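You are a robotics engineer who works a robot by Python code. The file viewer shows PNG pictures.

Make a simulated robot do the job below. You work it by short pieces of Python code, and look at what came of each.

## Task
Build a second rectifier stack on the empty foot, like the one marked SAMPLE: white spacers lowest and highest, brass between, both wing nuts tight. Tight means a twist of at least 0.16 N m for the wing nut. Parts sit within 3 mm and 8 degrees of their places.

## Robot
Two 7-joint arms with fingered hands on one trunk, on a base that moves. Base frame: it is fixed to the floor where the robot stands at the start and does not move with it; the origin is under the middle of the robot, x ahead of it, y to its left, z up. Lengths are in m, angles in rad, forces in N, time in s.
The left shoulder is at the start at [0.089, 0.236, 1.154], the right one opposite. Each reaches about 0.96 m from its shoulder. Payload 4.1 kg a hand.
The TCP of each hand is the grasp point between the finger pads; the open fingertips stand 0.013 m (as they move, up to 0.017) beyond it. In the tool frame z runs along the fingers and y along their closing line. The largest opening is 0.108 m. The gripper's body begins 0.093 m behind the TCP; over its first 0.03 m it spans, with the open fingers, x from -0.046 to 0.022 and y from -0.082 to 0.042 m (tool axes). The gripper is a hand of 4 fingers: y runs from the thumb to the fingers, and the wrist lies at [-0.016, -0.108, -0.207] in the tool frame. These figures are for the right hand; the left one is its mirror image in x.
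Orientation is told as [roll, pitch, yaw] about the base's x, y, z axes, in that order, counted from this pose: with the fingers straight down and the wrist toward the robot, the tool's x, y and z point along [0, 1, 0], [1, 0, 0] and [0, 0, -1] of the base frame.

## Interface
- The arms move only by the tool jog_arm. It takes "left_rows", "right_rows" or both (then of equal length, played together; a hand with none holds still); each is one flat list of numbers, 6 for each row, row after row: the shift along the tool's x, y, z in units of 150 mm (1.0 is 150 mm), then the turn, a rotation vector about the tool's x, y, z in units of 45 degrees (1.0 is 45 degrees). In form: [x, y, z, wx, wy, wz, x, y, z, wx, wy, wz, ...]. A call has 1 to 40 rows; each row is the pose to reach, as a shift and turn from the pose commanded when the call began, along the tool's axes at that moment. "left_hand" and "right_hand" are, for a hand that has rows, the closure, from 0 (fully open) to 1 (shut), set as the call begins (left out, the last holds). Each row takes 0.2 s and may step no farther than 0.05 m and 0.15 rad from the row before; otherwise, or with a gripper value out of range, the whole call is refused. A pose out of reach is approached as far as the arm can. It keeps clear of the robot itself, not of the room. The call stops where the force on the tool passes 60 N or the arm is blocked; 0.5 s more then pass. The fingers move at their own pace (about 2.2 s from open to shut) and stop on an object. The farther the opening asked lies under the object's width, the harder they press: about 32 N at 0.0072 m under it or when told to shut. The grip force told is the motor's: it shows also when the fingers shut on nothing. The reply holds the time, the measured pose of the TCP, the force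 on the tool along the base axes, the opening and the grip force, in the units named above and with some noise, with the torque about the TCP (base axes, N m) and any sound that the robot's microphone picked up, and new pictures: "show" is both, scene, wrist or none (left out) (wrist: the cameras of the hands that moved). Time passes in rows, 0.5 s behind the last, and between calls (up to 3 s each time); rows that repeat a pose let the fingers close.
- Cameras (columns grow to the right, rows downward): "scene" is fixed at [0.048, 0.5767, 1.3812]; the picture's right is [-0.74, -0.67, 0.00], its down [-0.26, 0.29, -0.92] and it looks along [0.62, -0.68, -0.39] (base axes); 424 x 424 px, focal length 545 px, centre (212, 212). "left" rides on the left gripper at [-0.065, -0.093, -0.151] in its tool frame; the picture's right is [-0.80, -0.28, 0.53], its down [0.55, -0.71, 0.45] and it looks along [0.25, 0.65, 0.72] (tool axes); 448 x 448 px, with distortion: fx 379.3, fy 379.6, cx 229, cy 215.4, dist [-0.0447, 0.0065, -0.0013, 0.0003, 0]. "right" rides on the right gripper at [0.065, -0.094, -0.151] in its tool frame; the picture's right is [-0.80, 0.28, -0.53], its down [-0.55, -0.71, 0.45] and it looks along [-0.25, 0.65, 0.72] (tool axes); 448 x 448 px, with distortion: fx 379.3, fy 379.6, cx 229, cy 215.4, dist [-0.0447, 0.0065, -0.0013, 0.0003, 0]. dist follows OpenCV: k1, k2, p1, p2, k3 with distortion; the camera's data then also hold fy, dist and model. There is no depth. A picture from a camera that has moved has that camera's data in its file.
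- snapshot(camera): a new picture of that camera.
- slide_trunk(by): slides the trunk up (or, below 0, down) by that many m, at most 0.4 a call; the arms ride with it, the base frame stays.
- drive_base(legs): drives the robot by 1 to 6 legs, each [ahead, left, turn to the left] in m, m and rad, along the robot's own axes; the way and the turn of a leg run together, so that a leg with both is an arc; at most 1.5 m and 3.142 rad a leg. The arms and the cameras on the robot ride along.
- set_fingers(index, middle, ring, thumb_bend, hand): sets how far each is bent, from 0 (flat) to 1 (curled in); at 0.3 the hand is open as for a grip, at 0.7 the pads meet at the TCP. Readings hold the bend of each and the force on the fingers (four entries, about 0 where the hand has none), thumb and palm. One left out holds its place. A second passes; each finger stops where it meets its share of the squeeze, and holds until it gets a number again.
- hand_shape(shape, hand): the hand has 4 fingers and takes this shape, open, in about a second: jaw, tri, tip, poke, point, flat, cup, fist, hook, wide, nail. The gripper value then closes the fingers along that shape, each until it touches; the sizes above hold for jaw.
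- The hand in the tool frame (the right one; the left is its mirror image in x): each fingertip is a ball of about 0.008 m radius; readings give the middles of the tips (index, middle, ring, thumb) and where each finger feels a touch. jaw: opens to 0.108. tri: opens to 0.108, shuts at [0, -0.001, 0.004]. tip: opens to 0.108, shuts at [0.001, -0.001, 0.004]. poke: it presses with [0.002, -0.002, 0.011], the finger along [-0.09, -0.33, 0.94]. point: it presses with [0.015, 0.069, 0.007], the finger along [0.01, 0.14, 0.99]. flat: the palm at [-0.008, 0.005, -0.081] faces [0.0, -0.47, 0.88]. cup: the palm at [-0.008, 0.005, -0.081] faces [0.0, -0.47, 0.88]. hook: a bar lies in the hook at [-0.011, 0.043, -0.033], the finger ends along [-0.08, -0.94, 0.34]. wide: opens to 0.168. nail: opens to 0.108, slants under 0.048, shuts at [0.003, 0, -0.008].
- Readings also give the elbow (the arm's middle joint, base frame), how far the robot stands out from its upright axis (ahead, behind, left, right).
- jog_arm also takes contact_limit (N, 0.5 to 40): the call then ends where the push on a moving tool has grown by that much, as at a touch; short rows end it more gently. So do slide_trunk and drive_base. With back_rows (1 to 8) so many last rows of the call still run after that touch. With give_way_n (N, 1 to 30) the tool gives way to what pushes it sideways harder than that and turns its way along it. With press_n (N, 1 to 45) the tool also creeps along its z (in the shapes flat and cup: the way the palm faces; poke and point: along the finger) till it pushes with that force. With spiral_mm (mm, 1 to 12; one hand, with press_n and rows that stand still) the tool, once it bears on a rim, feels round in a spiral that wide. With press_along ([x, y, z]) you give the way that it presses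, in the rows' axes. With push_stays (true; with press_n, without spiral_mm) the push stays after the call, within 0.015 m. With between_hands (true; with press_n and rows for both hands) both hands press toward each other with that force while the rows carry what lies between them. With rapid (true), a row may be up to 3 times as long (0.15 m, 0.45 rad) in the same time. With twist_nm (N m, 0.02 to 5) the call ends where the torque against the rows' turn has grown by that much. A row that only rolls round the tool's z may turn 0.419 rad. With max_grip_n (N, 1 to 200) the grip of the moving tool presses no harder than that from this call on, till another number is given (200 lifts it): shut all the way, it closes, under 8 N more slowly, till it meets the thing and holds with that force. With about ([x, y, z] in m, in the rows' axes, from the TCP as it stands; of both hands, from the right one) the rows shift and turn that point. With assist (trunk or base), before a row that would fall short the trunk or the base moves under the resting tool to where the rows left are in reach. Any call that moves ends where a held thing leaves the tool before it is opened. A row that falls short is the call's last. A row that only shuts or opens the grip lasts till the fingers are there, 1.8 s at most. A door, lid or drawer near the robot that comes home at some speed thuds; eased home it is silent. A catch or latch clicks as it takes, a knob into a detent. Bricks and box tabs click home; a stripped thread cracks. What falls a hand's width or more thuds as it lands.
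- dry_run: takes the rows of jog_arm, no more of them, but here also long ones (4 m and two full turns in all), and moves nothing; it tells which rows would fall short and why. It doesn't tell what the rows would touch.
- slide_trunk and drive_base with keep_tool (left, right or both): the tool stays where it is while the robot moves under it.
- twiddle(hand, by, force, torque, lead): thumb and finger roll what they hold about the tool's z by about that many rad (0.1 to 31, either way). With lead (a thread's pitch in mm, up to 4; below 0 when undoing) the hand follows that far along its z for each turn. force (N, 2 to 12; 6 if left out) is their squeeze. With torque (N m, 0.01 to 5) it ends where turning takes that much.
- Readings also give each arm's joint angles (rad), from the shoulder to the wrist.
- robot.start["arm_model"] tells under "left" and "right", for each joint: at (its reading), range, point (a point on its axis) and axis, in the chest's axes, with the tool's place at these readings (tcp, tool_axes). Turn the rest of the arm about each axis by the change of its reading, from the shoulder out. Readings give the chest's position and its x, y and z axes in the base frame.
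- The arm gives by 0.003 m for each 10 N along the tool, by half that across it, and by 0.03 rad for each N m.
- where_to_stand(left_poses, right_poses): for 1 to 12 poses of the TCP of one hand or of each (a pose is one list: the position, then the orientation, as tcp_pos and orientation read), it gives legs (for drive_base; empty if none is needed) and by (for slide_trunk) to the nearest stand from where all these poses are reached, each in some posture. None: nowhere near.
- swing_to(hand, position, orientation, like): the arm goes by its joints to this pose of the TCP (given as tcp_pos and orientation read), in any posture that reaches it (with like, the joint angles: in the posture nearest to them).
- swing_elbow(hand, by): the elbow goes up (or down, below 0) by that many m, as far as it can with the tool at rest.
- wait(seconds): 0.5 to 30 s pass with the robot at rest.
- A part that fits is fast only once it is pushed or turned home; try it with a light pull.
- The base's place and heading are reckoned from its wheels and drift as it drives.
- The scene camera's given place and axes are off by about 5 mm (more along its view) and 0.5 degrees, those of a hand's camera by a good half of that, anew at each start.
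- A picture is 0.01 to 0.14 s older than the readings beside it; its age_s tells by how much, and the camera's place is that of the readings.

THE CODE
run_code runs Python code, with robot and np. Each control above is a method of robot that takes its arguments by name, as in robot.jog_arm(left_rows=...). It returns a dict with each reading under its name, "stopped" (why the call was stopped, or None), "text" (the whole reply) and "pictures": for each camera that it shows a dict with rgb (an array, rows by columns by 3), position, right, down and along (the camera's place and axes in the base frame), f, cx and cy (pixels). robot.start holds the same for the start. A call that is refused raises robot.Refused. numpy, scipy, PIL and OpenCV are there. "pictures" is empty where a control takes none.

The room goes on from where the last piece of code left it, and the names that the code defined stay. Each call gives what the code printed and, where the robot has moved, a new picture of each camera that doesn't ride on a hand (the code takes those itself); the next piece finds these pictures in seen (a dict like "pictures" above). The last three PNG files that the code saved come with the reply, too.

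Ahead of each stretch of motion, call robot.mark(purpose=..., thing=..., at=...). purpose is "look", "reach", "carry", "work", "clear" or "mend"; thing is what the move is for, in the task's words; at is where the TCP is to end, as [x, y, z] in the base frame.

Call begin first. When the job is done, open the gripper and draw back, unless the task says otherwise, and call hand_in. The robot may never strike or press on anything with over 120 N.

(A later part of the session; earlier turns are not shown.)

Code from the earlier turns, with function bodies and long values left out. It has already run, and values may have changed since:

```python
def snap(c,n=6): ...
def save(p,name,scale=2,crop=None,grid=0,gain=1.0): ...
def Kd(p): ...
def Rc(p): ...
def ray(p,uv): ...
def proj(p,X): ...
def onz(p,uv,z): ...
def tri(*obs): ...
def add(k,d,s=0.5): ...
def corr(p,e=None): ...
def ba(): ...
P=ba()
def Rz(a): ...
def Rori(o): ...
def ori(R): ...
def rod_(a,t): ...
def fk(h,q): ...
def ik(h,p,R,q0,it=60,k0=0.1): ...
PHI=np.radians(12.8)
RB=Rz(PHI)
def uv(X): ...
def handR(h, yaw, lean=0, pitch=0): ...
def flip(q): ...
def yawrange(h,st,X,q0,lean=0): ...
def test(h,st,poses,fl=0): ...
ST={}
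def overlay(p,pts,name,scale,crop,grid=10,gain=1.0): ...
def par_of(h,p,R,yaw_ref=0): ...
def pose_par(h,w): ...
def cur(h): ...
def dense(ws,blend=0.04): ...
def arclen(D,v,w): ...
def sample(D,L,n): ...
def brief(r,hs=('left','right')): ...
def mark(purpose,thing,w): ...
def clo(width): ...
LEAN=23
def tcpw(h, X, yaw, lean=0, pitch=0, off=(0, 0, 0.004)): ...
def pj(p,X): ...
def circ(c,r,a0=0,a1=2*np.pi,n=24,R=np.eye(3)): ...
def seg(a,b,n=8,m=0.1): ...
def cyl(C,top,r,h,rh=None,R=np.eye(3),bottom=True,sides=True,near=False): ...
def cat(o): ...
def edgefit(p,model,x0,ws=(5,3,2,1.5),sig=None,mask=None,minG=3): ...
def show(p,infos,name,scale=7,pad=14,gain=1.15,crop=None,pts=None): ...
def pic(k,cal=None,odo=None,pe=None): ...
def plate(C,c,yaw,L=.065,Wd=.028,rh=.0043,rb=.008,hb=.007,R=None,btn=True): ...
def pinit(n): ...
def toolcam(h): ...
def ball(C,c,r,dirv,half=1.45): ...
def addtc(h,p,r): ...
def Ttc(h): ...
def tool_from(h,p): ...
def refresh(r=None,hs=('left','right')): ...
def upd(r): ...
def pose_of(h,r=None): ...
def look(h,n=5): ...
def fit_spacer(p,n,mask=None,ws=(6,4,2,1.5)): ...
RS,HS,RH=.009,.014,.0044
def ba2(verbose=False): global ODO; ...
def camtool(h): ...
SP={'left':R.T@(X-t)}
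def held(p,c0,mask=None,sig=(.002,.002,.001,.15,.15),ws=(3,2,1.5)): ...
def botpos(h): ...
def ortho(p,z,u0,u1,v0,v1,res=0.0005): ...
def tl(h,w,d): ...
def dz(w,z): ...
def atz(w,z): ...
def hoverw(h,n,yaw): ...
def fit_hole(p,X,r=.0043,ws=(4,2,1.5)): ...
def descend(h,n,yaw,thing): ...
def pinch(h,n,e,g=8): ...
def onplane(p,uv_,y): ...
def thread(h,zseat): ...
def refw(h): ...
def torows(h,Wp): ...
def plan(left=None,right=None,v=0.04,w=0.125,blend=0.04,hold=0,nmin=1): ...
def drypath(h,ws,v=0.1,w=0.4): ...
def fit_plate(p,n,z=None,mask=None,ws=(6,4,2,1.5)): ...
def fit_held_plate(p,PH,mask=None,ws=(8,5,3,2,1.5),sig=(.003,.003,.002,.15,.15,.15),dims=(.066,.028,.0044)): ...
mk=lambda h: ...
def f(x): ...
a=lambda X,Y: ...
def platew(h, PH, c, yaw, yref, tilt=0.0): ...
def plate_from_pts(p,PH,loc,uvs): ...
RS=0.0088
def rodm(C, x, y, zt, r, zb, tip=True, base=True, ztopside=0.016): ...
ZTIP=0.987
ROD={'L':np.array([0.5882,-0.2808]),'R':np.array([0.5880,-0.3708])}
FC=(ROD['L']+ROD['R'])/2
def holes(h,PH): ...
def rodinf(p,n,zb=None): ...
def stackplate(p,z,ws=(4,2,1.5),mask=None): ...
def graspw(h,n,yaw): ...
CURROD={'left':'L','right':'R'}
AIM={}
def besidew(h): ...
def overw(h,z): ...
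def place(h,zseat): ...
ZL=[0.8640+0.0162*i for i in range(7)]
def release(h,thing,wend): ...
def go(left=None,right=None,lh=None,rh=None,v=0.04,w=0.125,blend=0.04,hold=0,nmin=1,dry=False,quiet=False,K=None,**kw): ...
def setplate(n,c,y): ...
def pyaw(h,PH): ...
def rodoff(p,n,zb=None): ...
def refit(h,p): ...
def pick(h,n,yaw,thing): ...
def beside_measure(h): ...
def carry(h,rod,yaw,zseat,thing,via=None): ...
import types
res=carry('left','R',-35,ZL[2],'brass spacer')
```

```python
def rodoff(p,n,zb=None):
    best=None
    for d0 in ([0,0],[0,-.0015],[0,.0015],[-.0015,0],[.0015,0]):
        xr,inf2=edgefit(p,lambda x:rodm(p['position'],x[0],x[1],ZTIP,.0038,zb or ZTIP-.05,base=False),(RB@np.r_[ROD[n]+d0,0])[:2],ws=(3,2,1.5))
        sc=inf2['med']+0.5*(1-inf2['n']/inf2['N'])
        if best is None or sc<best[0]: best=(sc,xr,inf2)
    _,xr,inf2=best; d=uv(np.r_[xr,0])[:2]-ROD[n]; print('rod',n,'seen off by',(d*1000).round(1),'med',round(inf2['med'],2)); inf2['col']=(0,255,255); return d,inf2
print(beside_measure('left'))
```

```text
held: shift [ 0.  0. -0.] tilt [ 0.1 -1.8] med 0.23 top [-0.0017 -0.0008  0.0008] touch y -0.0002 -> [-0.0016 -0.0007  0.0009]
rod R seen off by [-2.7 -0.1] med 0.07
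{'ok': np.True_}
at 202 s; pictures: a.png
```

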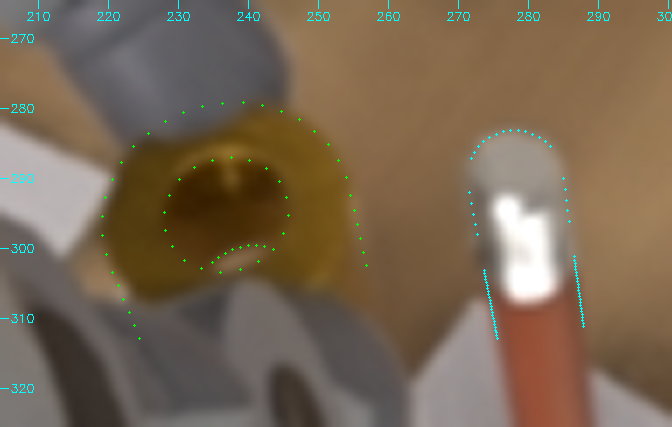

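```python
def place(h,zseat,guard=False,above=0.0015):
    w=overw(h,ZTIP+0.003); s=1 if h=='left' else -1
    r=go(**{h:[w+[0,s*0.003,0.003,0,0,0],w]},v=0.014,quiet=True)
    e=botpos(h)-np.r_[AIM[h],ZTIP]; print('over: err',(e*1000).round(1))
    zt=max(ZTIP-0.016,zseat+0.001)
    r=go(**{h:[overw(h,ZTIP+0.001),overw(h,zt)]},v=0.004,blend=0.001,contact_limit=4,quiet=True)
    e=botpos(h)-np.r_[AIM[h],ZTIP]; print('threaded',r['stopped'],'err',(e*1000).round(1),r[h+'_force'],r[h+'_finger forces'],r.get(h+'_touch'))
    if r['stopped'] or e[2]>-0.012 or r[h+'_force'][2]>3.5: return False
    p=look(h); t,R=p['tool']; show(p,[dict(u=pj(p,cat(cyl(p['position'],t+R@SP[h],RS,HS,RH))[0])),rodinf(p,CURROD[h],ZTIP-.03)],'b.png',7,14)
    if min(r[h+'_finger forces'][0],r[h+'_finger forces'][4])<2: return False
    if zseat+0.001<zt-0.002:
        kw=dict(contact_limit=4,v=0.005) if guard else dict(v=0.014)
        r=go(**{h:[overw(h,zseat+above)]},quiet=True,**kw)
        e=botpos(h)-np.r_[AIM[h],zseat]; print('down',r['stopped'],'err',(e*1000).round(1),r[h+'_force'],r[h+'_finger forces'])
    return True
ok=place('left',ZL[2],guard=True,above=0.003)
print(ok,cur('left'))
p=look('left'); save(p,'a.png',2)
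```

```text
over: err [ 1.4 -0.2  1.7]
threaded None err [  1.4   0.5 -15.5] [0.7, 0.4, -0.4] [6.6, 0.1, 0.0, 0.0, 6.7, 0.1] [[-0.0013, 0.0074, 0.0042], None, None, [-0.0006, -0.0093, 0.0024]]
down None err [0.4 0.7 4.6] [-0.1, -0.2, 0.6] [6.7, 0.1, 0.0, 0.0, 6.7, 0.0]
True [  0.5883  -0.3691   0.9152 -35.0281  23.0583  -0.0778]
at 209 s; pictures: scene, b.png, a.png
```

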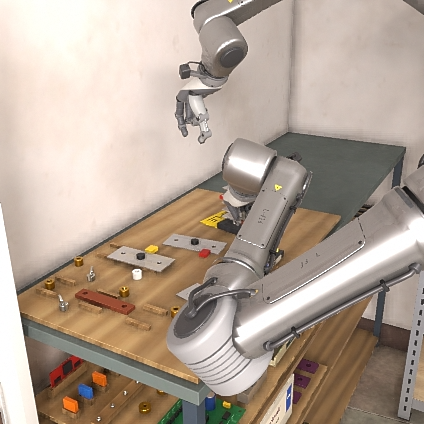

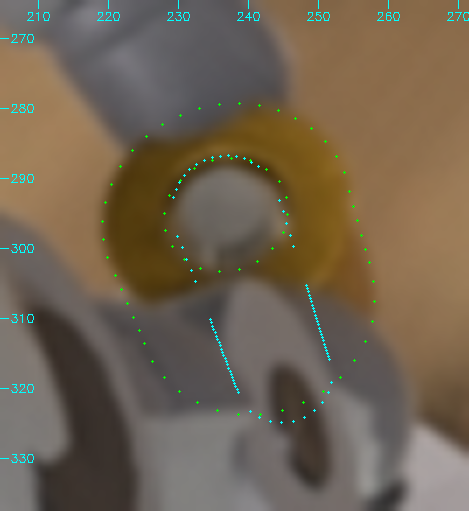

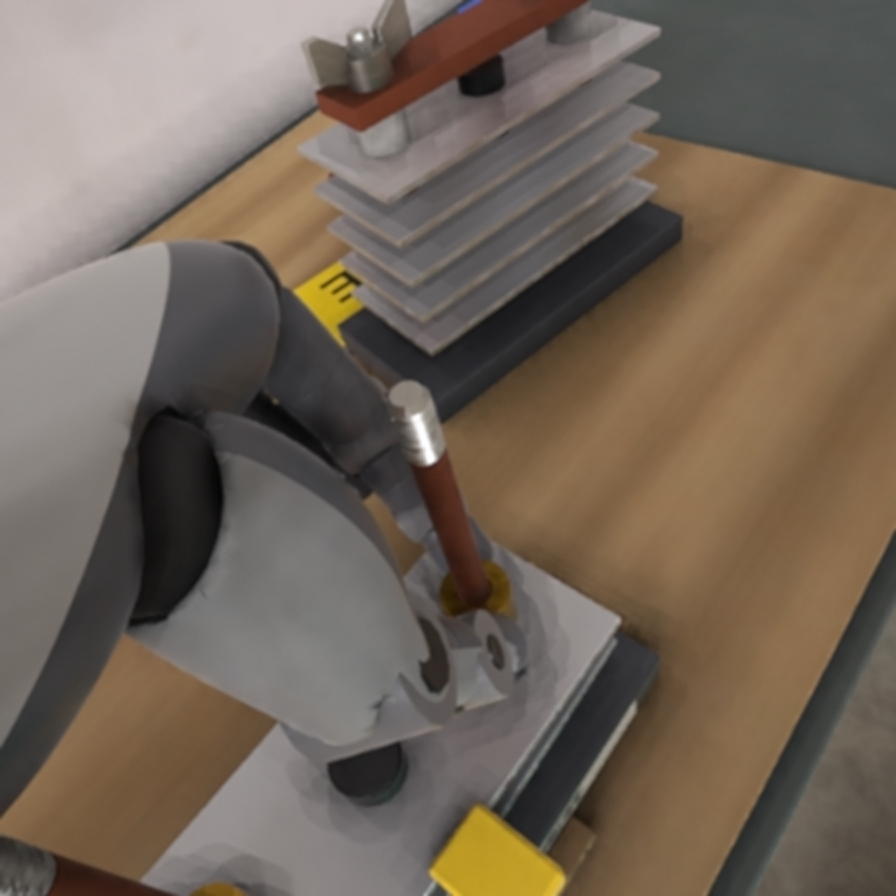

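```python
w0=refw('left'); wu=tl('left',w0,[0,0,-0.105])
hw=hoverw('left','B6',-45)
via=np.r_[0.625,-0.20,1.02,-40,23,0]
drypath('left',[wu,via,dz(hw,0.04),hw])
r=release('left','brass spacer',wu); print(r['left_finger forces'],r.get('left_touch'))
mark('reach','brass spacer',graspw('left','B6',-45))
r=go(left=[wu,dz(wu,0.015)+[0.004,0.03,0,0,0,0],via,dz(hw,0.035)+[0,-0.015,0,0,0,0],hw],v=0.04,blend=0.025)
p=look('left'); P['B6'],inf=fit_spacer(p,'B6'); show(p,[inf],'b.png',6,25); save(p,'a.png',2); print(uv(P['B6']))
```

```text
7 every row is in reach
[0.0, 0.1, 0.0, 0.1, 0.0, 0.1] None
t 213.6 stopped None
  left [  0.6316  -0.0869   0.8978 -44.6442  23.0228  -0.2191] F [-0.6, -0.9, 0.1] T [0.03, -0.01, -0.02] w 0.0254 g 0.0 q [0.538, 1.005, -0.574, 2.04, 1.454, -1.079, 0.187]
B6 moved [0.9068 0.0533] med 0.36 68 / 68
[ 0.629  -0.1065  0.864 ]
at 214 s; pictures: scene, b.png, a.png
```

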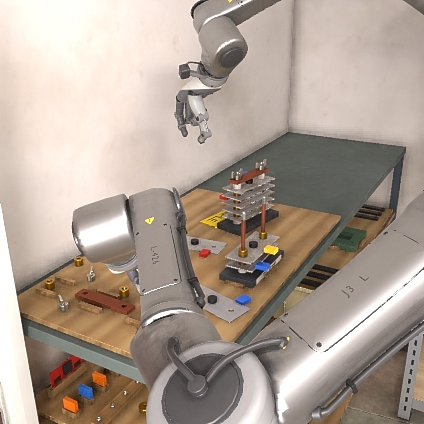

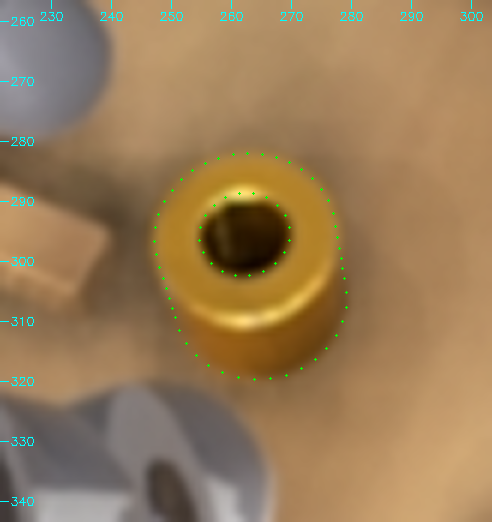

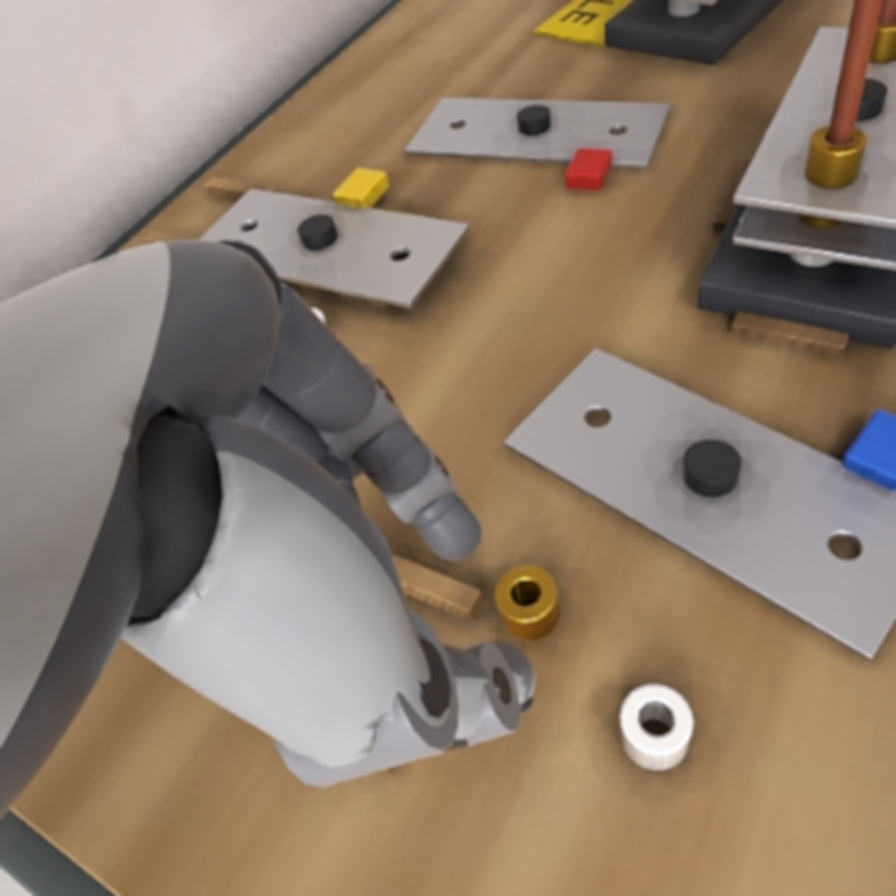

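```python
c,y=pinit('R'); print(uv(c),np.degrees(y-PHI))
cR=uv(c); yawR=np.degrees(y-PHI); yawR=(yawR+180)%360-180
if yawR>0: yawR-=180
print(yawR)
gw=tcpw('right',np.r_[cR[:2],0.8585],yawR,0,0,(-0.001,0,0))
hw=atz(gw,0.897); hw[:3]=tl('right',hw,[0,-0.0,0])[:3]
w0=refw('right'); mid=(w0+hw)/2; mid[2]=1.04; mid[1]=-0.375
print(w0,mid,hw)
drypath('right',[mid,dz(hw,0.05),hw,gw])
print(ST['right_joints'] if 'right_joints' in ST else [k for k in ST if 'right' in k])
```

```text
[ 0.745  -0.3592  0.8527] -82.76602048236475
-82.76602048236475
[  0.8009  -0.4503   1.0599 -29.992   -0.0382  -0.141 ] [  0.7734  -0.375    1.04   -56.379   -0.0191  -0.0705] [  0.746  -0.359   0.897 -82.766   0.      0.   ]
6 every row is in reach
['right_tcp_pos', 'right_orientation', 'right_force', 'right_torque', 'right_width', 'right_finger_force', 'right_shape', 'right_bend', 'right_finger forces', 'right_fingertips', 'right_joint angles', 'right_elbow', "right joints allow a turn about the tool's z of", 'right_mean force', 'right_touch', 'stopped in row 6 (right hand)']
at 214 s; pictures: scene
```

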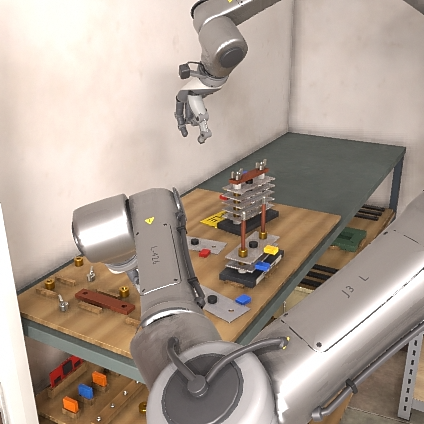

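```python
mark('reach','red-tab plate',gw)
r=go(right=[mid,dz(hw,0.06),hw],v=0.036,blend=0.03)
p=look('right'); c,y,inf=fit_plate(p,'R',mask=mk('right')); print(uv(c),np.degrees(y-PHI)); show(p,[inf],'a.png',3,25)
save(p,'b.png',2)
```

```text
t 216.6 stopped None
  right [  0.746   -0.3604   0.8975 -82.6587   0.1913   0.105 ] F [-0.4, -0.2, 0.0] T [0.01, -0.03, 0.0] w 0.0561 g 0.0 q [1.813, 0.291, -2.183, 1.065, -1.309, 1.41, -0.717]
R moved [ 0.2323 -1.1712] 0.030159774806392776 med 0.42310188456803044 86
[ 0.745  -0.3603  0.8527] -82.73586070755836
at 217 s; pictures: scene, a.png, b.png
```

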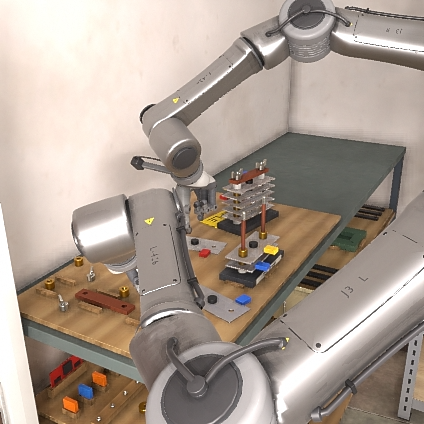

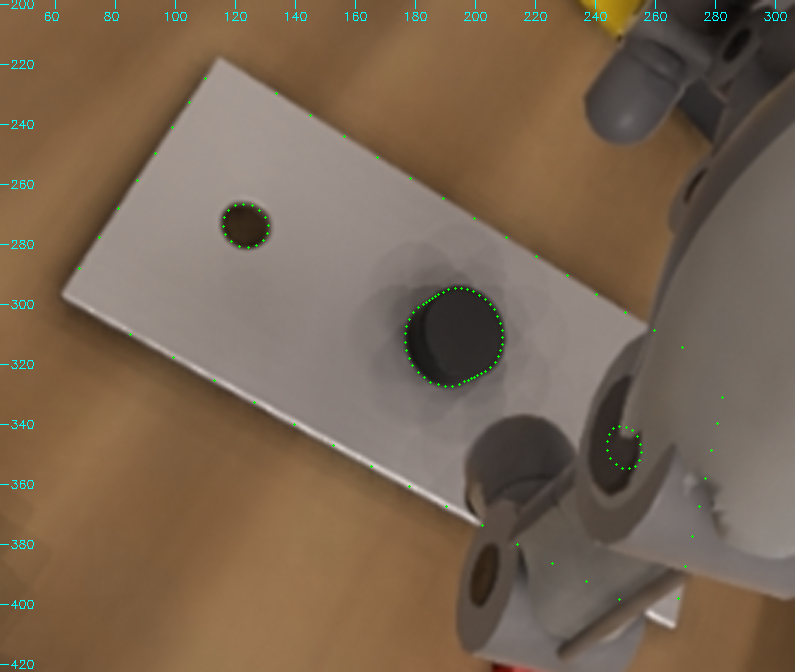

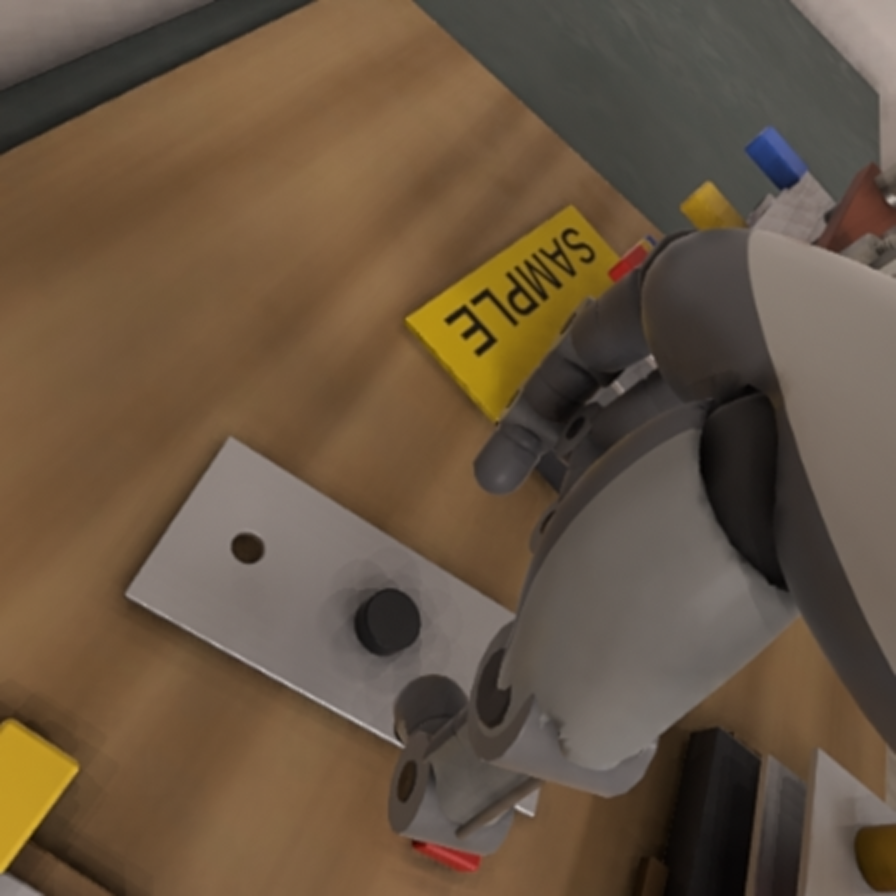

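```python
setplate('R',c,y)
cR=uv(c)*0.7+0.3*np.array([0.745,-0.3592,0.8527]); yawR=-82.75
gw=tcpw('right',np.r_[cR[:2],0.8605],yawR,0,0,(-0.001,0,0))
r=go(right=[gw],v=0.012)
print(r['right_fingertips'],r.get('right_touch'),r['right_finger forces'])
p=look('right'); c,y,inf=fit_plate(p,'R',mask=mk('right')); t,R=pose_of('right'); print('plate centre in tool',R.T@(c-t)*1000,np.degrees(y-PHI)-cur('right')[3]); show(p,[inf],'a.png',3,25)
```

```text
t 218.0 stopped None
  right [  0.7456  -0.3596   0.8586 -82.5282   0.1717   0.0918] F [-0.3, 0.1, -0.3] T [0.0, 0.01, 0.02] w 0.0561 g 0.2 q [1.752, 0.253, -2.196, 1.016, -1.33, 1.382, -0.707]
[[0.0001, 0.0345, -0.0047], [-0.01, -0.0039, -0.0514], [-0.0271, -0.0083, -0.0585], [-0.0033, -0.0358, -0.005]] None [0.0, 0.0, 0.1, 0.0, 0.0, 0.1]
R moved [0.0543 1.5687] -0.06045927284315006 med 0.18642745098660513 42
plate centre in tool [-0.1296 -0.8036  5.903 ] -0.2681109477577337
at 218 s; pictures: scene, a.png
```

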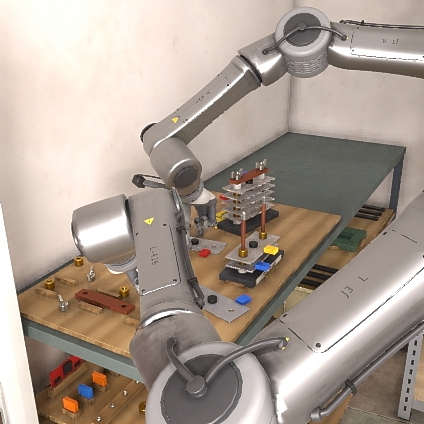

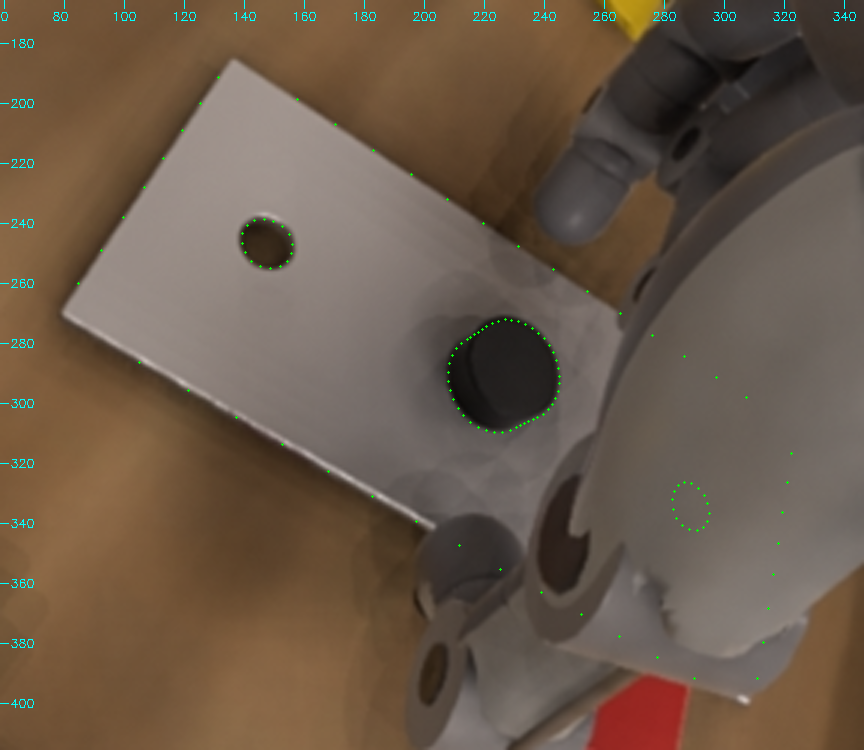

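```python
w=tl('right',refw('right'),[0.0006,0,0])
r=go(right=[w],nmin=1,hold=6,press_n=3); print(r['right_fingertips'],r.get('right_touch'),r['right_finger forces'])
r=go(right=[refw('right')],nmin=1,hold=4,press_n=4,rh=clo(0.0495)); print(r['right_fingertips'],r.get('right_touch'),r['right_finger forces'])
p=look('right'); c,y,inf=fit_plate(p,'R',mask=mk('right')); t,R=pose_of('right'); print('plate centre in tool',R.T@(c-t)*1000,np.degrees(y-PHI)-cur('right')[3]); show(p,[inf],'a.png',3,25)
```

```text
t 219.8 stopped None
  right [  0.7472  -0.3596   0.8553 -82.6484   0.333    0.2281] F [0.2, 0.0, 4.4] T [-0.01, 0.0, 0.0] w 0.0556 g 0.0 q [1.742, 0.246, -2.197, 1.004, -1.333, 1.381, -0.709]
[[0.0001, 0.0345, -0.0047], [-0.01, -0.0039, -0.0514], [-0.0271, -0.0083, -0.0585], [-0.0033, -0.0358, -0.005]] [[0.0034, 0.0348, 0.0053], None, None, [0.0027, -0.0356, 0.0049]] [2.2, 0.0, 0.0, 0.0, 1.6, 0.0]
t 221.9 stopped None
  right [  0.745   -0.3587   0.8535 -82.7077   0.2185   0.1931] F [-1.5, -1.1, 3.5] T [-0.03, 0.01, -0.03] w 0.0514 g 8.7 q [1.738, 0.244, -2.199, 1.0, -1.335, 1.381, -0.709]
[[-0.0002, 0.0298, -0.0062], [-0.0099, -0.0031, -0.063], [-0.0263, -0.0031, -0.0715], [-0.0027, -0.0324, -0.0069]] [[-0.0024, 0.0275, 0.0015], None, None, [-0.0062, -0.0282, 0.0021]] [8.3, 0.0, 0.0, 0.0, 6.8, 0.0]
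R moved [-1.3691  1.7599] -0.22854834504503943 med 0.2540578855505016 41
plate centre in tool [-0.8581 -0.4435  0.8137] -0.2567589957044163
at 222 s; pictures: scene, a.png
```

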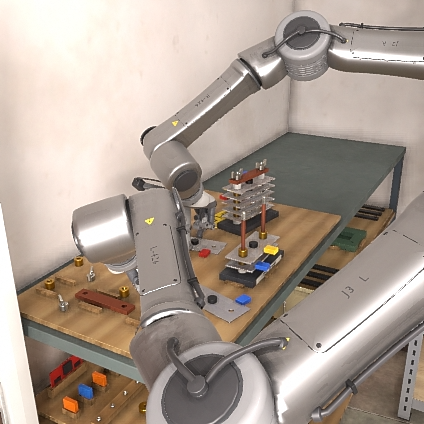

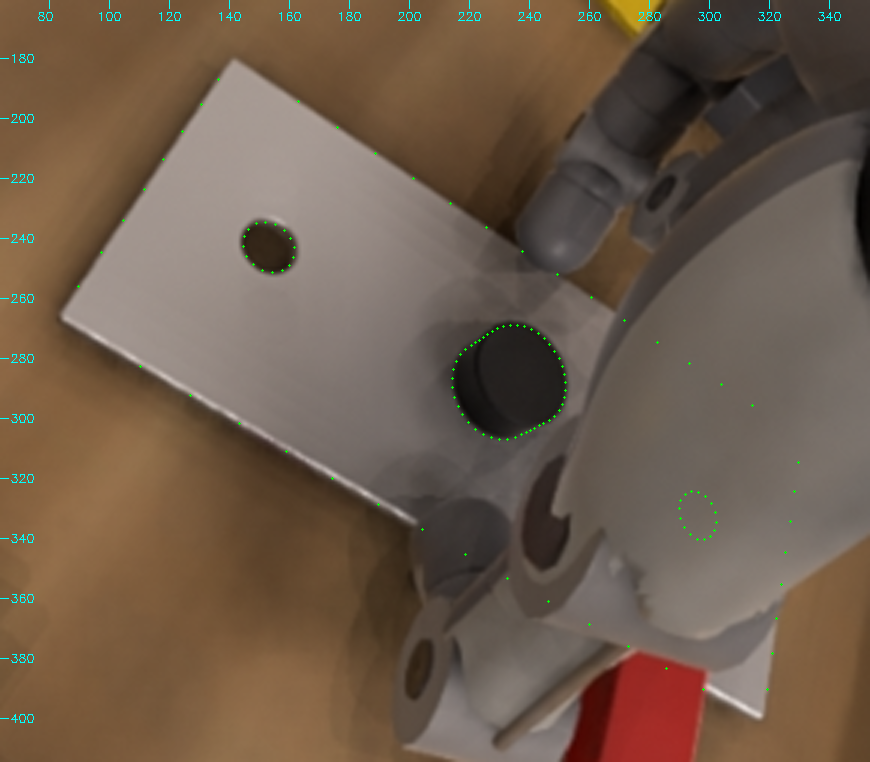

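```python
t,R=pose_of('right'); PH=dict(c=R.T@(c-t),R=R.T@Rz(y)); print(pyaw('right',PH))
r=go(right=[refw('right')],nmin=1,hold=2,press_n=3,rh=1.0,max_grip_n=9); print(r.get('right_touch'),r['right_finger forces'])
wp=platew('right',PH,np.r_[FC,ZL[3]],0,0); print(wp)
mark('carry','red-tab plate',wp)
w0=refw('right')
r=go(right=[dz(w0,0.02)],v=0.003); print(r.get('right_touch'),r['right_finger forces'])
p=look('right'); PH,inf=fit_held_plate(p,PH,mk('right')); show(p,[inf],'a.png',3,25)
```

```text
-82.9644090526034
t 223.0 stopped None
  right [  0.745   -0.3587   0.8534 -82.7174   0.2194   0.2418] F [-0.4, -1.8, 2.4] T [-0.01, -0.01, 0.02] w 0.051 g 8.9 q [1.738, 0.244, -2.199, 1.0, -1.335, 1.381, -0.709]
[[-0.0023, 0.0284, 0.0005], None, None, [-0.0064, -0.0277, 0.0011]] [8.2, 0.1, 0.0, 0.0, 6.5, 0.0]
[ 0.5885 -0.3249  0.9134  0.2568  0.2185  0.1931]
t 225.5 stopped None
  right [  0.746   -0.3584   0.8719 -82.5804   0.3016   0.1566] F [-0.6, -0.1, -0.7] T [-0.01, 0.02, 0.0] w 0.051 g 8.5 q [1.77, 0.265, -2.187, 1.03, -1.328, 1.396, -0.71]
[[-0.005, 0.0278, 0.0007], None, None, [-0.0062, -0.028, 0.0016]] [5.8, 0.0, 0.0, 0.1, 5.6, 0.0]
plate shift [-0.0393  0.668   0.4043] rot [-2.8006 -1.106   0.1316] normal [0.0447 0.0245 0.9987] med 0.14 43
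at 226 s; pictures: scene, a.png
```

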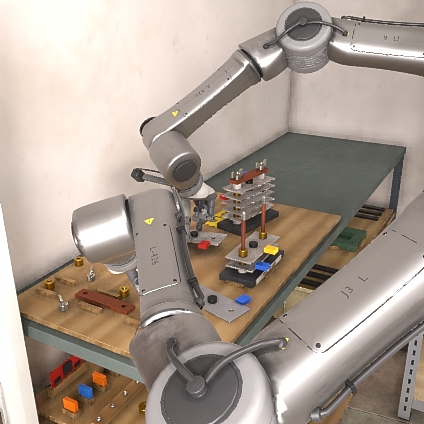

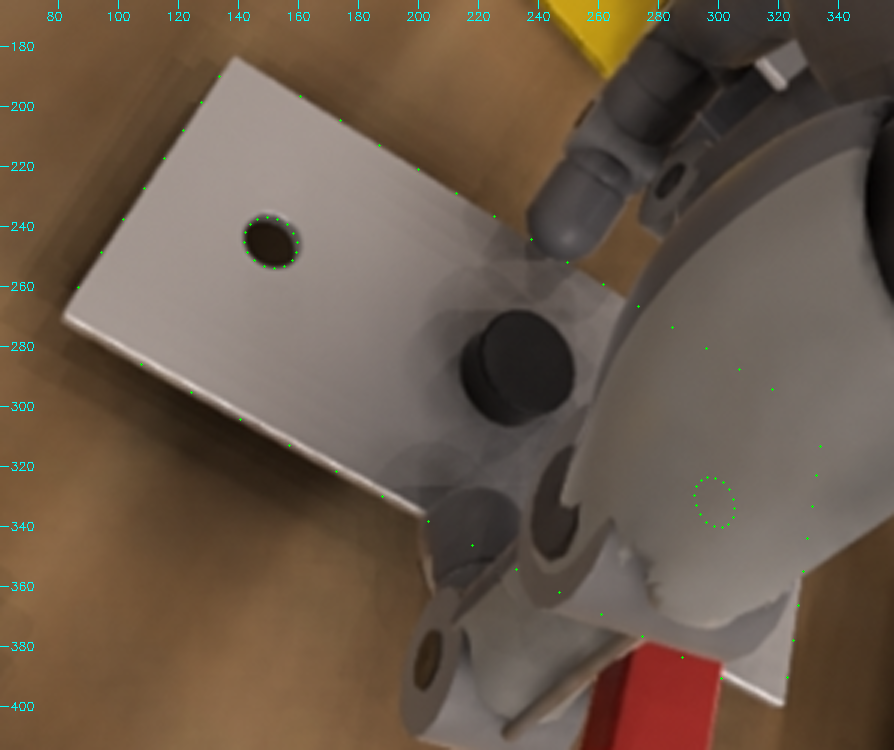

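```python
w0=refw('right')
pre=platew('right',PH,np.r_[FC+[0.04,0],ZTIP+0.018],0,0); print(pre)
m1=w0+(pre-w0)*0.25; m1[:3]=[0.738,-0.348,0.95]
m2=w0+(pre-w0)*0.75; m2[:3]=[0.695,-0.33,1.01]
drypath('right',[m1,m2,pre])
r=go(right=[m1,m2,pre],v=0.022,w=0.11,blend=0.04); print(r.get('right_touch'),r['right_finger forces'])
p=look('right'); PH,inf=fit_held_plate(p,PH,mk('right')); d,inf2=rodoff(p,'L',ZTIP-.03); show(p,[inf,inf2],'a.png',3,25); save(p,'b.png',2)
print(holes('right',PH))
```

```text
[ 0.6292 -0.3252  1.0054  0.094   3.0226 -0.9047]
6 every row is in reach
t 229.2 stopped None
  right [ 0.6286 -0.3254  1.0054 -0.2089  3.2003 -1.0853] F [-0.2, -0.3, -1.0] T [0.03, -0.02, 0.01] w 0.051 g 9.0 q [2.155, 0.688, -2.091, 1.995, -1.939, 0.827, -1.192]
[[-0.0051, 0.0282, 0.001], None, None, [-0.0076, -0.0281, 0.0021]] [5.8, 0.0, 0.0, 0.0, 5.7, 0.0]
plate shift [ 0.3796  0.0747 -0.3111] rot [ 0.0097  0.9027 -0.118 ] normal [ 0.0189 -0.0034  0.9998] med 0.2 40
rod L seen off by [-0.5 -1.2] med 0.12
[array([40. , -0.3, 17.9]), array([39.5, -0.2, 17.6])]
at 229 s; pictures: scene, a.png, b.png
```

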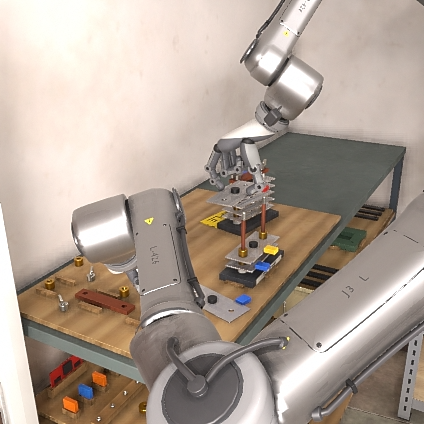

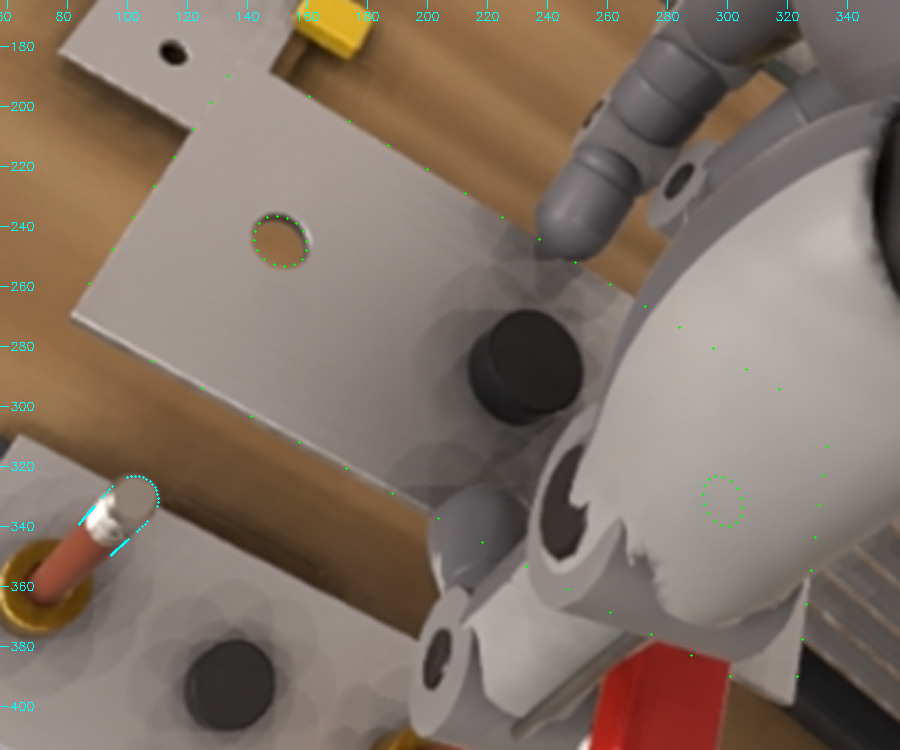

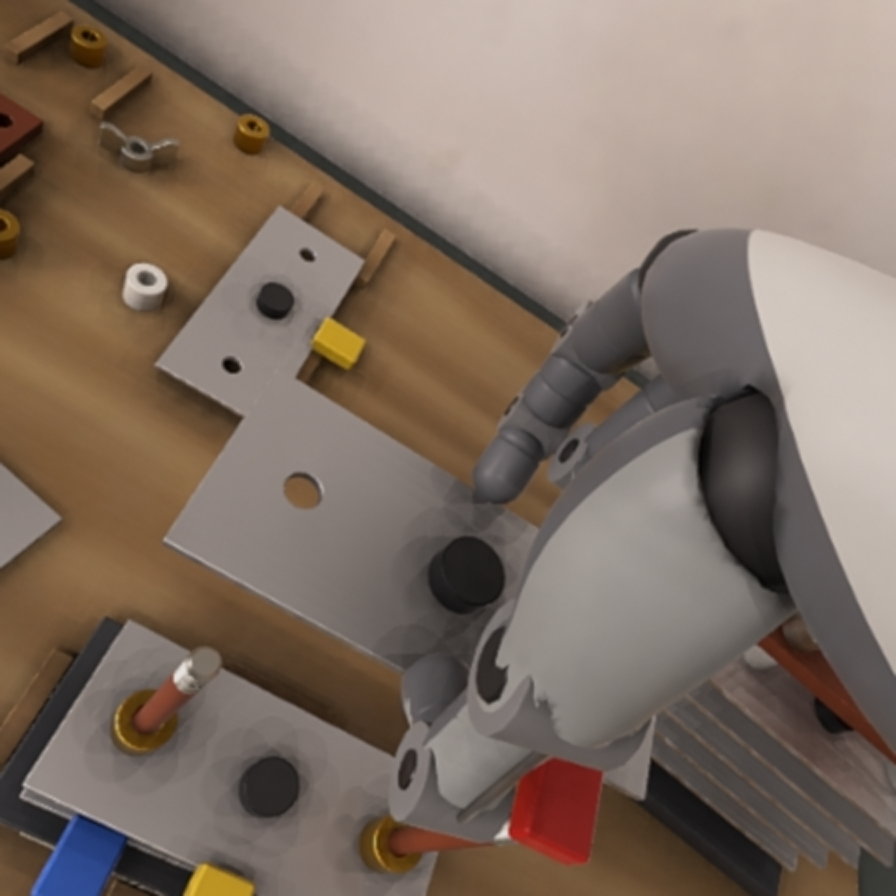

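```python
aim=FC+0.6*d
w1=platew('right',PH,np.r_[aim,ZTIP+0.0075],0,0)
r=go(right=[dz(w1,0.007)+[0.008,0,0,0,0,0],w1],v=0.012,blend=0.008)
p=look('right'); PH,inf=fit_held_plate(p,PH,mk('right'),ws=(3,2,1.5)); inf2=rodinf(p,'L',ZTIP-.03); show(p,[inf,inf2],'a.png',8,crop=(110,205,200,285))
print(holes('right',PH))
```

```text
t 231.1 stopped None
  right [ 0.5888 -0.3236  0.9946  0.4043  3.1725  0.0169] F [0.2, 0.3, -1.0] T [-0.01, 0.02, 0.02] w 0.051 g 9.0 q [2.149, 0.668, -2.053, 2.131, -2.051, 0.922, -1.016]
plate shift [ 0.3756  0.1247 -0.1078] rot [0.106  0.2208 0.1869] normal [ 0.0036 -0.0047  1.    ] med 0.12 41
[array([0.1, 1.6, 7. ]), array([0.8, 1.6, 6.6])]
at 231 s; pictures: scene, a.png
```

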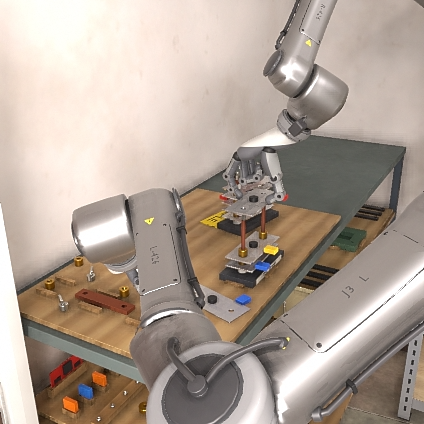

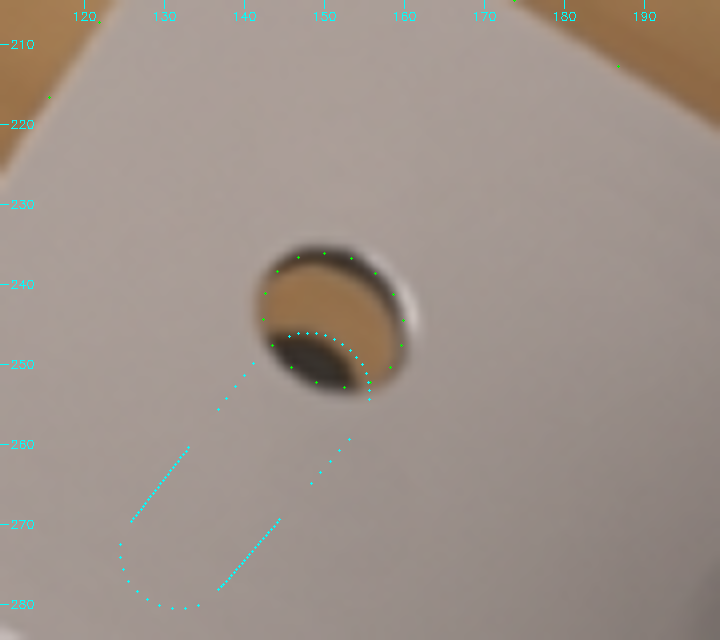

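```python
w=refw('right'); wc=cur('right'); print(w,wc)
w[:2]+=np.array([-0.0002,-0.0004]); w[3]-=0.1
r=go(right=[dz(w,-0.003),dz(w,-0.022)],v=0.003,blend=0.001,contact_limit=2.5); print(r.get('right_touch'),r['right_finger forces'])
p=look('right'); PH,inf=fit_held_plate(p,PH,mk('right'),ws=(5,3,2,1.5)); inf2=rodinf(p,'L',ZTIP-.03); show(p,[inf,inf2],'a.png',3,25)
print(holes('right',PH))
```

```text
[ 0.5886 -0.3253  0.9951  0.2957  3.0507  0.0037] [ 0.5888 -0.3236  0.9946  0.4043  3.1725  0.0169]
t 233.6 stopped stopped in row 10 (right hand): the force on the tool changed by as much as was asked; the commanded pose now lies on the row's line, as far along as the tool got
  right [ 0.5895 -0.3254  0.9751  0.2872  3.1907  0.0054] F [0.3, 0.0, -0.6] T [0.02, -0.02, 0.0] w 0.0509 g 8.8 q [2.114, 0.637, -2.065, 2.129, -2.108, 0.932, -0.962]
[[-0.005, 0.0282, 0.0012], None, None, [-0.0067, -0.0281, 0.0012]] [6.4, 0.0, 0.0, 0.0, 6.4, 0.1]
plate shift [-0.5679 -0.2882  0.5738] rot [0.1948 0.5014 0.3373] normal [ 0.0125 -0.0083  0.9999] med 0.29 42
[array([ -0. ,  -0.4, -11.8]), array([  1. ,  -0.4, -12.6])]
at 234 s; pictures: scene, a.png
```

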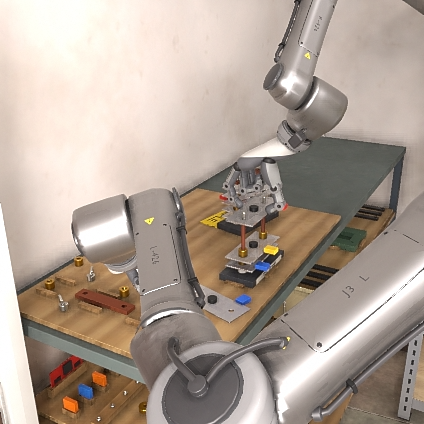

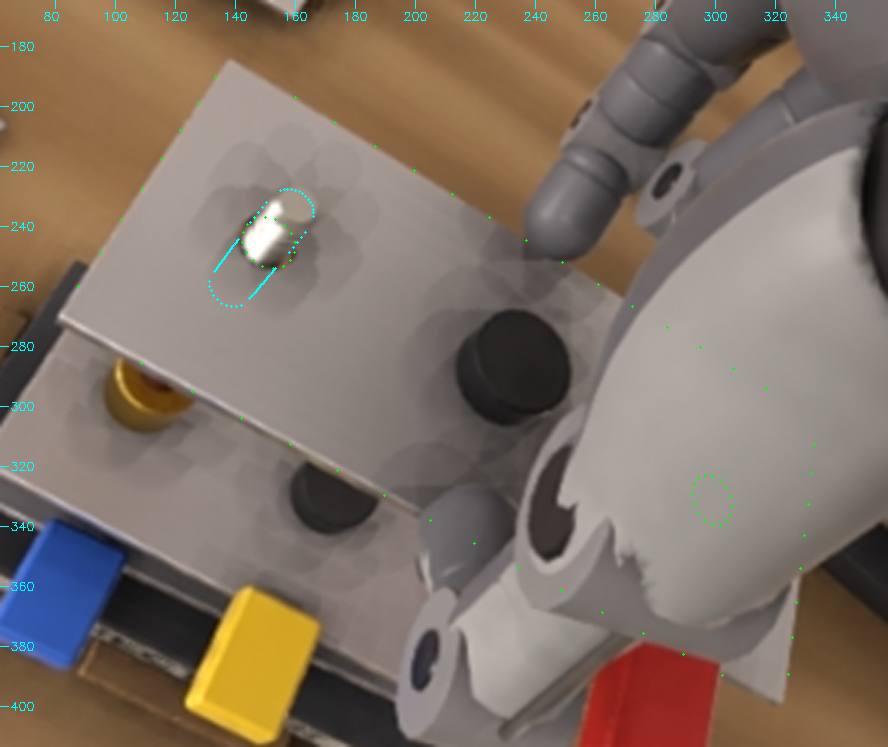

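```python
w=refw('right'); w[0]-=0.0006; w[3]-=0.4
wl=w.copy(); wl[2]=ZL[3]+0.0055; wl[4]=1.5
r=go(right=[dz(w,-0.006),wl],v=0.005,blend=0.002,contact_limit=4); print(r.get('right_touch'),r['right_finger forces'])
p=look('right'); PH,inf=fit_held_plate(p,PH,mk('right'),ws=(5,3,2,1.5)); inf2=rodinf(p,'L',ZTIP-.03); show(p,[inf,inf2],'a.png',3,25)
print(holes('right',PH),(ZL[3]-ZTIP)*1000)
```

```text
t 237.1 stopped None
  right [ 0.5873 -0.326   0.918  -0.2494  1.4889  0.0113] F [-0.2, 0.4, -1.1] T [0.02, 0.0, 0.02] w 0.0513 g 9.0 q [1.993, 0.545, -2.073, 2.093, -2.218, 1.004, -0.88]
[[-0.0049, 0.0275, 0.0009], None, None, [-0.0072, -0.0282, 0.002]] [5.9, 0.0, 0.0, 0.0, 5.9, 0.1]
plate shift [-0.3886  0.5932 -0.4806] rot [-0.92   -1.1987 -1.2665] normal [-0.0083  0.0375  0.9993] med 0.31 38
[array([ -1. ,  -0.3, -71.5]), array([ -2.8,  -0.2, -68.1])] -74.40000000000002
at 237 s; pictures: scene, a.png
```

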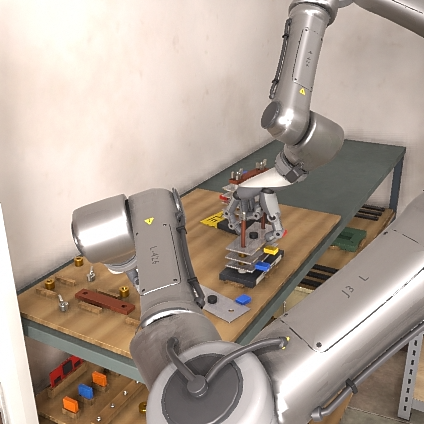

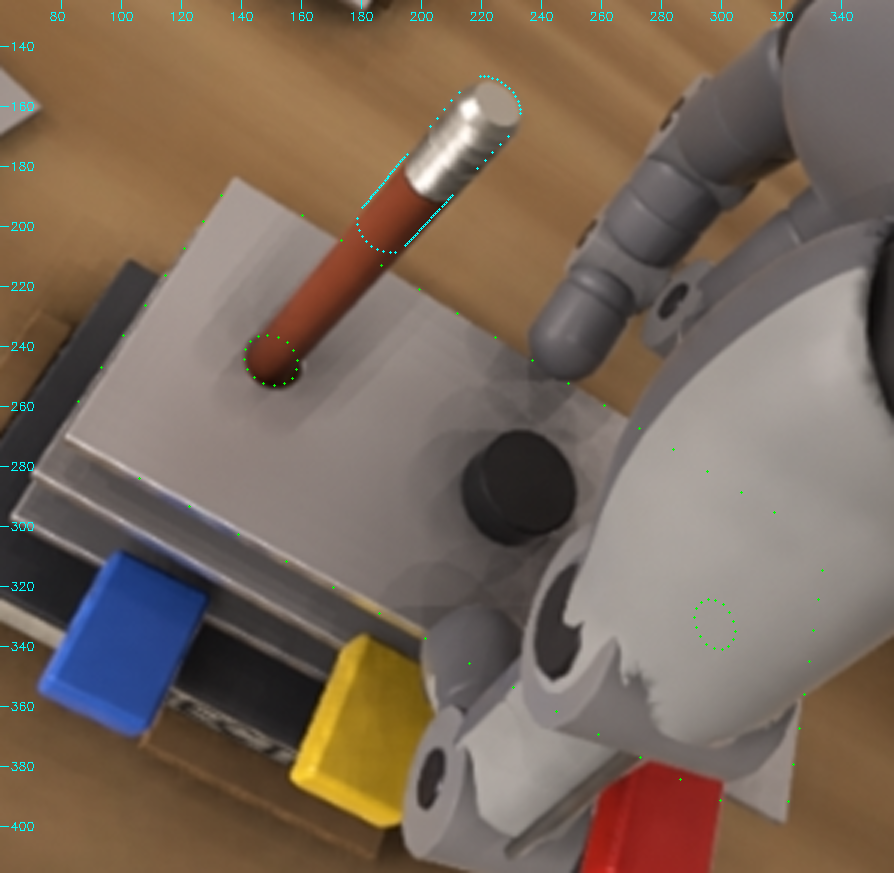

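```python
def dseq(h,ws,v=0.1,w=0.4):
    D=dense([refw(h)]+[np.array(x,float) for x in ws],0.02); L=arclen(D,v,w); n=min(40,int(L[-1])+3); Wp=sample(D,L,n)
    r=robot.dry_run(**{h+'_rows':torows(h,Wp)}); print(h,n,r['text'].split('\n'+h+' fingertips')[0][:420]); return Wp
print('Y1 right -89/-180')
W=dseq('right',[[.588,-.326,1.03,0,0,0],[.80,-.42,1.06,-30,0,0],[.798,-.245,.95,-89,0,0],[.798,-.245,.863,-89,0,0],[.75,-.28,1.01,-130,0,0],[.58,-.326,1.01,-180,0,0],[.58,-.326,.93,-180,0,0]])
print('Y1 left -89/-180')
W=dseq('left',[[.63,-.1,1.03,-40,23,0],[.798,-.245,.95,-89,0,0],[.798,-.245,.863,-89,0,0],[.75,-.28,1.01,-130,0,0],[.58,-.326,1.01,-180,0,0],[.58,-.326,.93,-180,0,0]])
print('Y1 left 91/0')
W=dseq('left',[[.63,-.1,1.03,-40,23,0],[.798,-.245,.95,91,0,0],[.798,-.245,.863,91,0,0],[.75,-.28,1.01,40,0,0],[.58,-.326,1.01,0,0,0],[.58,-.326,.93,0,0,0]])
print('Bl1 right -103/-180')
W=dseq('right',[[.588,-.326,1.03,0,0,0],[.595,-.173,1.03,-103,0,0],[.595,-.173,.853,-103,0,0],[.595,-.173,1.01,-130,0,0],[.588,-.326,1.01,-180,0,0],[.588,-.326,.945,-180,0,0]])
print('Bl1 left -103/-180')
W=dseq('left',[[.63,-.1,1.03,-40,23,0],[.595,-.173,1.0,-103,0,0],[.595,-.173,.853,-103,0,0],[.595,-.173,1.01,-130,0,0],[.588,-.326,1.01,-180,0,0],[.588,-.326,.945,-180,0,0]])
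```

```text
Y1 right -89/-180
right 14 right hand would fall short: row 8, 9 (row 8: joint 3, 4 at its end (1 is at the shoulder); short by 0.042 m and 0.07 rad; another posture of the arm reaches the last pose; with assist the robot looks for a place from which the rows are in reach)
Y1 left -89/-180
left 12 every row is in reach
Y1 left 91/0
left 15 left hand would fall short: row 12, 13, 14, 15 (row 12: the arm would meet the other arm; short by 0.091 m and 0.384 rad; the last pose is in reach with the trunk moved by 0.15 m; with assist the robot looks for a place from which the rows are in reach)
Bl1 right -103/-180
right 14 every row is in reach
Bl1 left -103/-180
left 12 every row is in reach
at 237 s; pictures: scene
```

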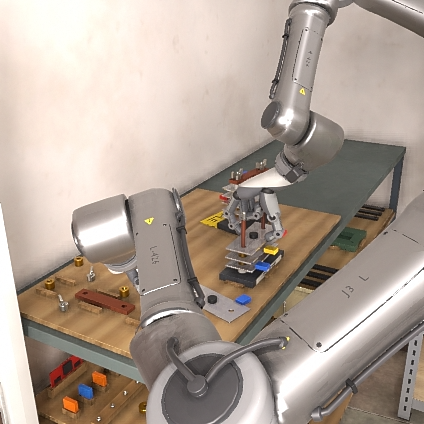

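```python
w0=refw('right'); park=np.array([0.54,-0.55,1.06,-25,0,0])
path=[atz(w0,1.02),np.r_[0.575,-0.38,1.05,-5,0,0],park]
drypath('right',path)
mark('clear','red-tab plate',park)
r=go(right=[w0],rh=clo(0.058),hold=2); print(r.get('right_touch'),r['right_finger forces'])
p=look('right'); inf=stackplate(p,ZL[3],mask=mk('right')); show(p,[inf],'a.png',3,25)
```

```text
6 every row is in reach
t 238.7 stopped None
  right [ 0.5873 -0.3263  0.9176 -0.2296  1.4837  0.02  ] F [0.4, -0.6, 0.3] T [-0.01, 0.02, -0.01] w 0.0576 g 0.2 q [1.991, 0.545, -2.073, 2.094, -2.22, 1.005, -0.88]
None [0.0, 0.0, 0.0, 0.1, 0.1, 0.0]
plate [ 0.5862 -0.3269  0.9147] 0.3065120749809937 0.2334653132339795 34
at 239 s; pictures: scene, a.png
```

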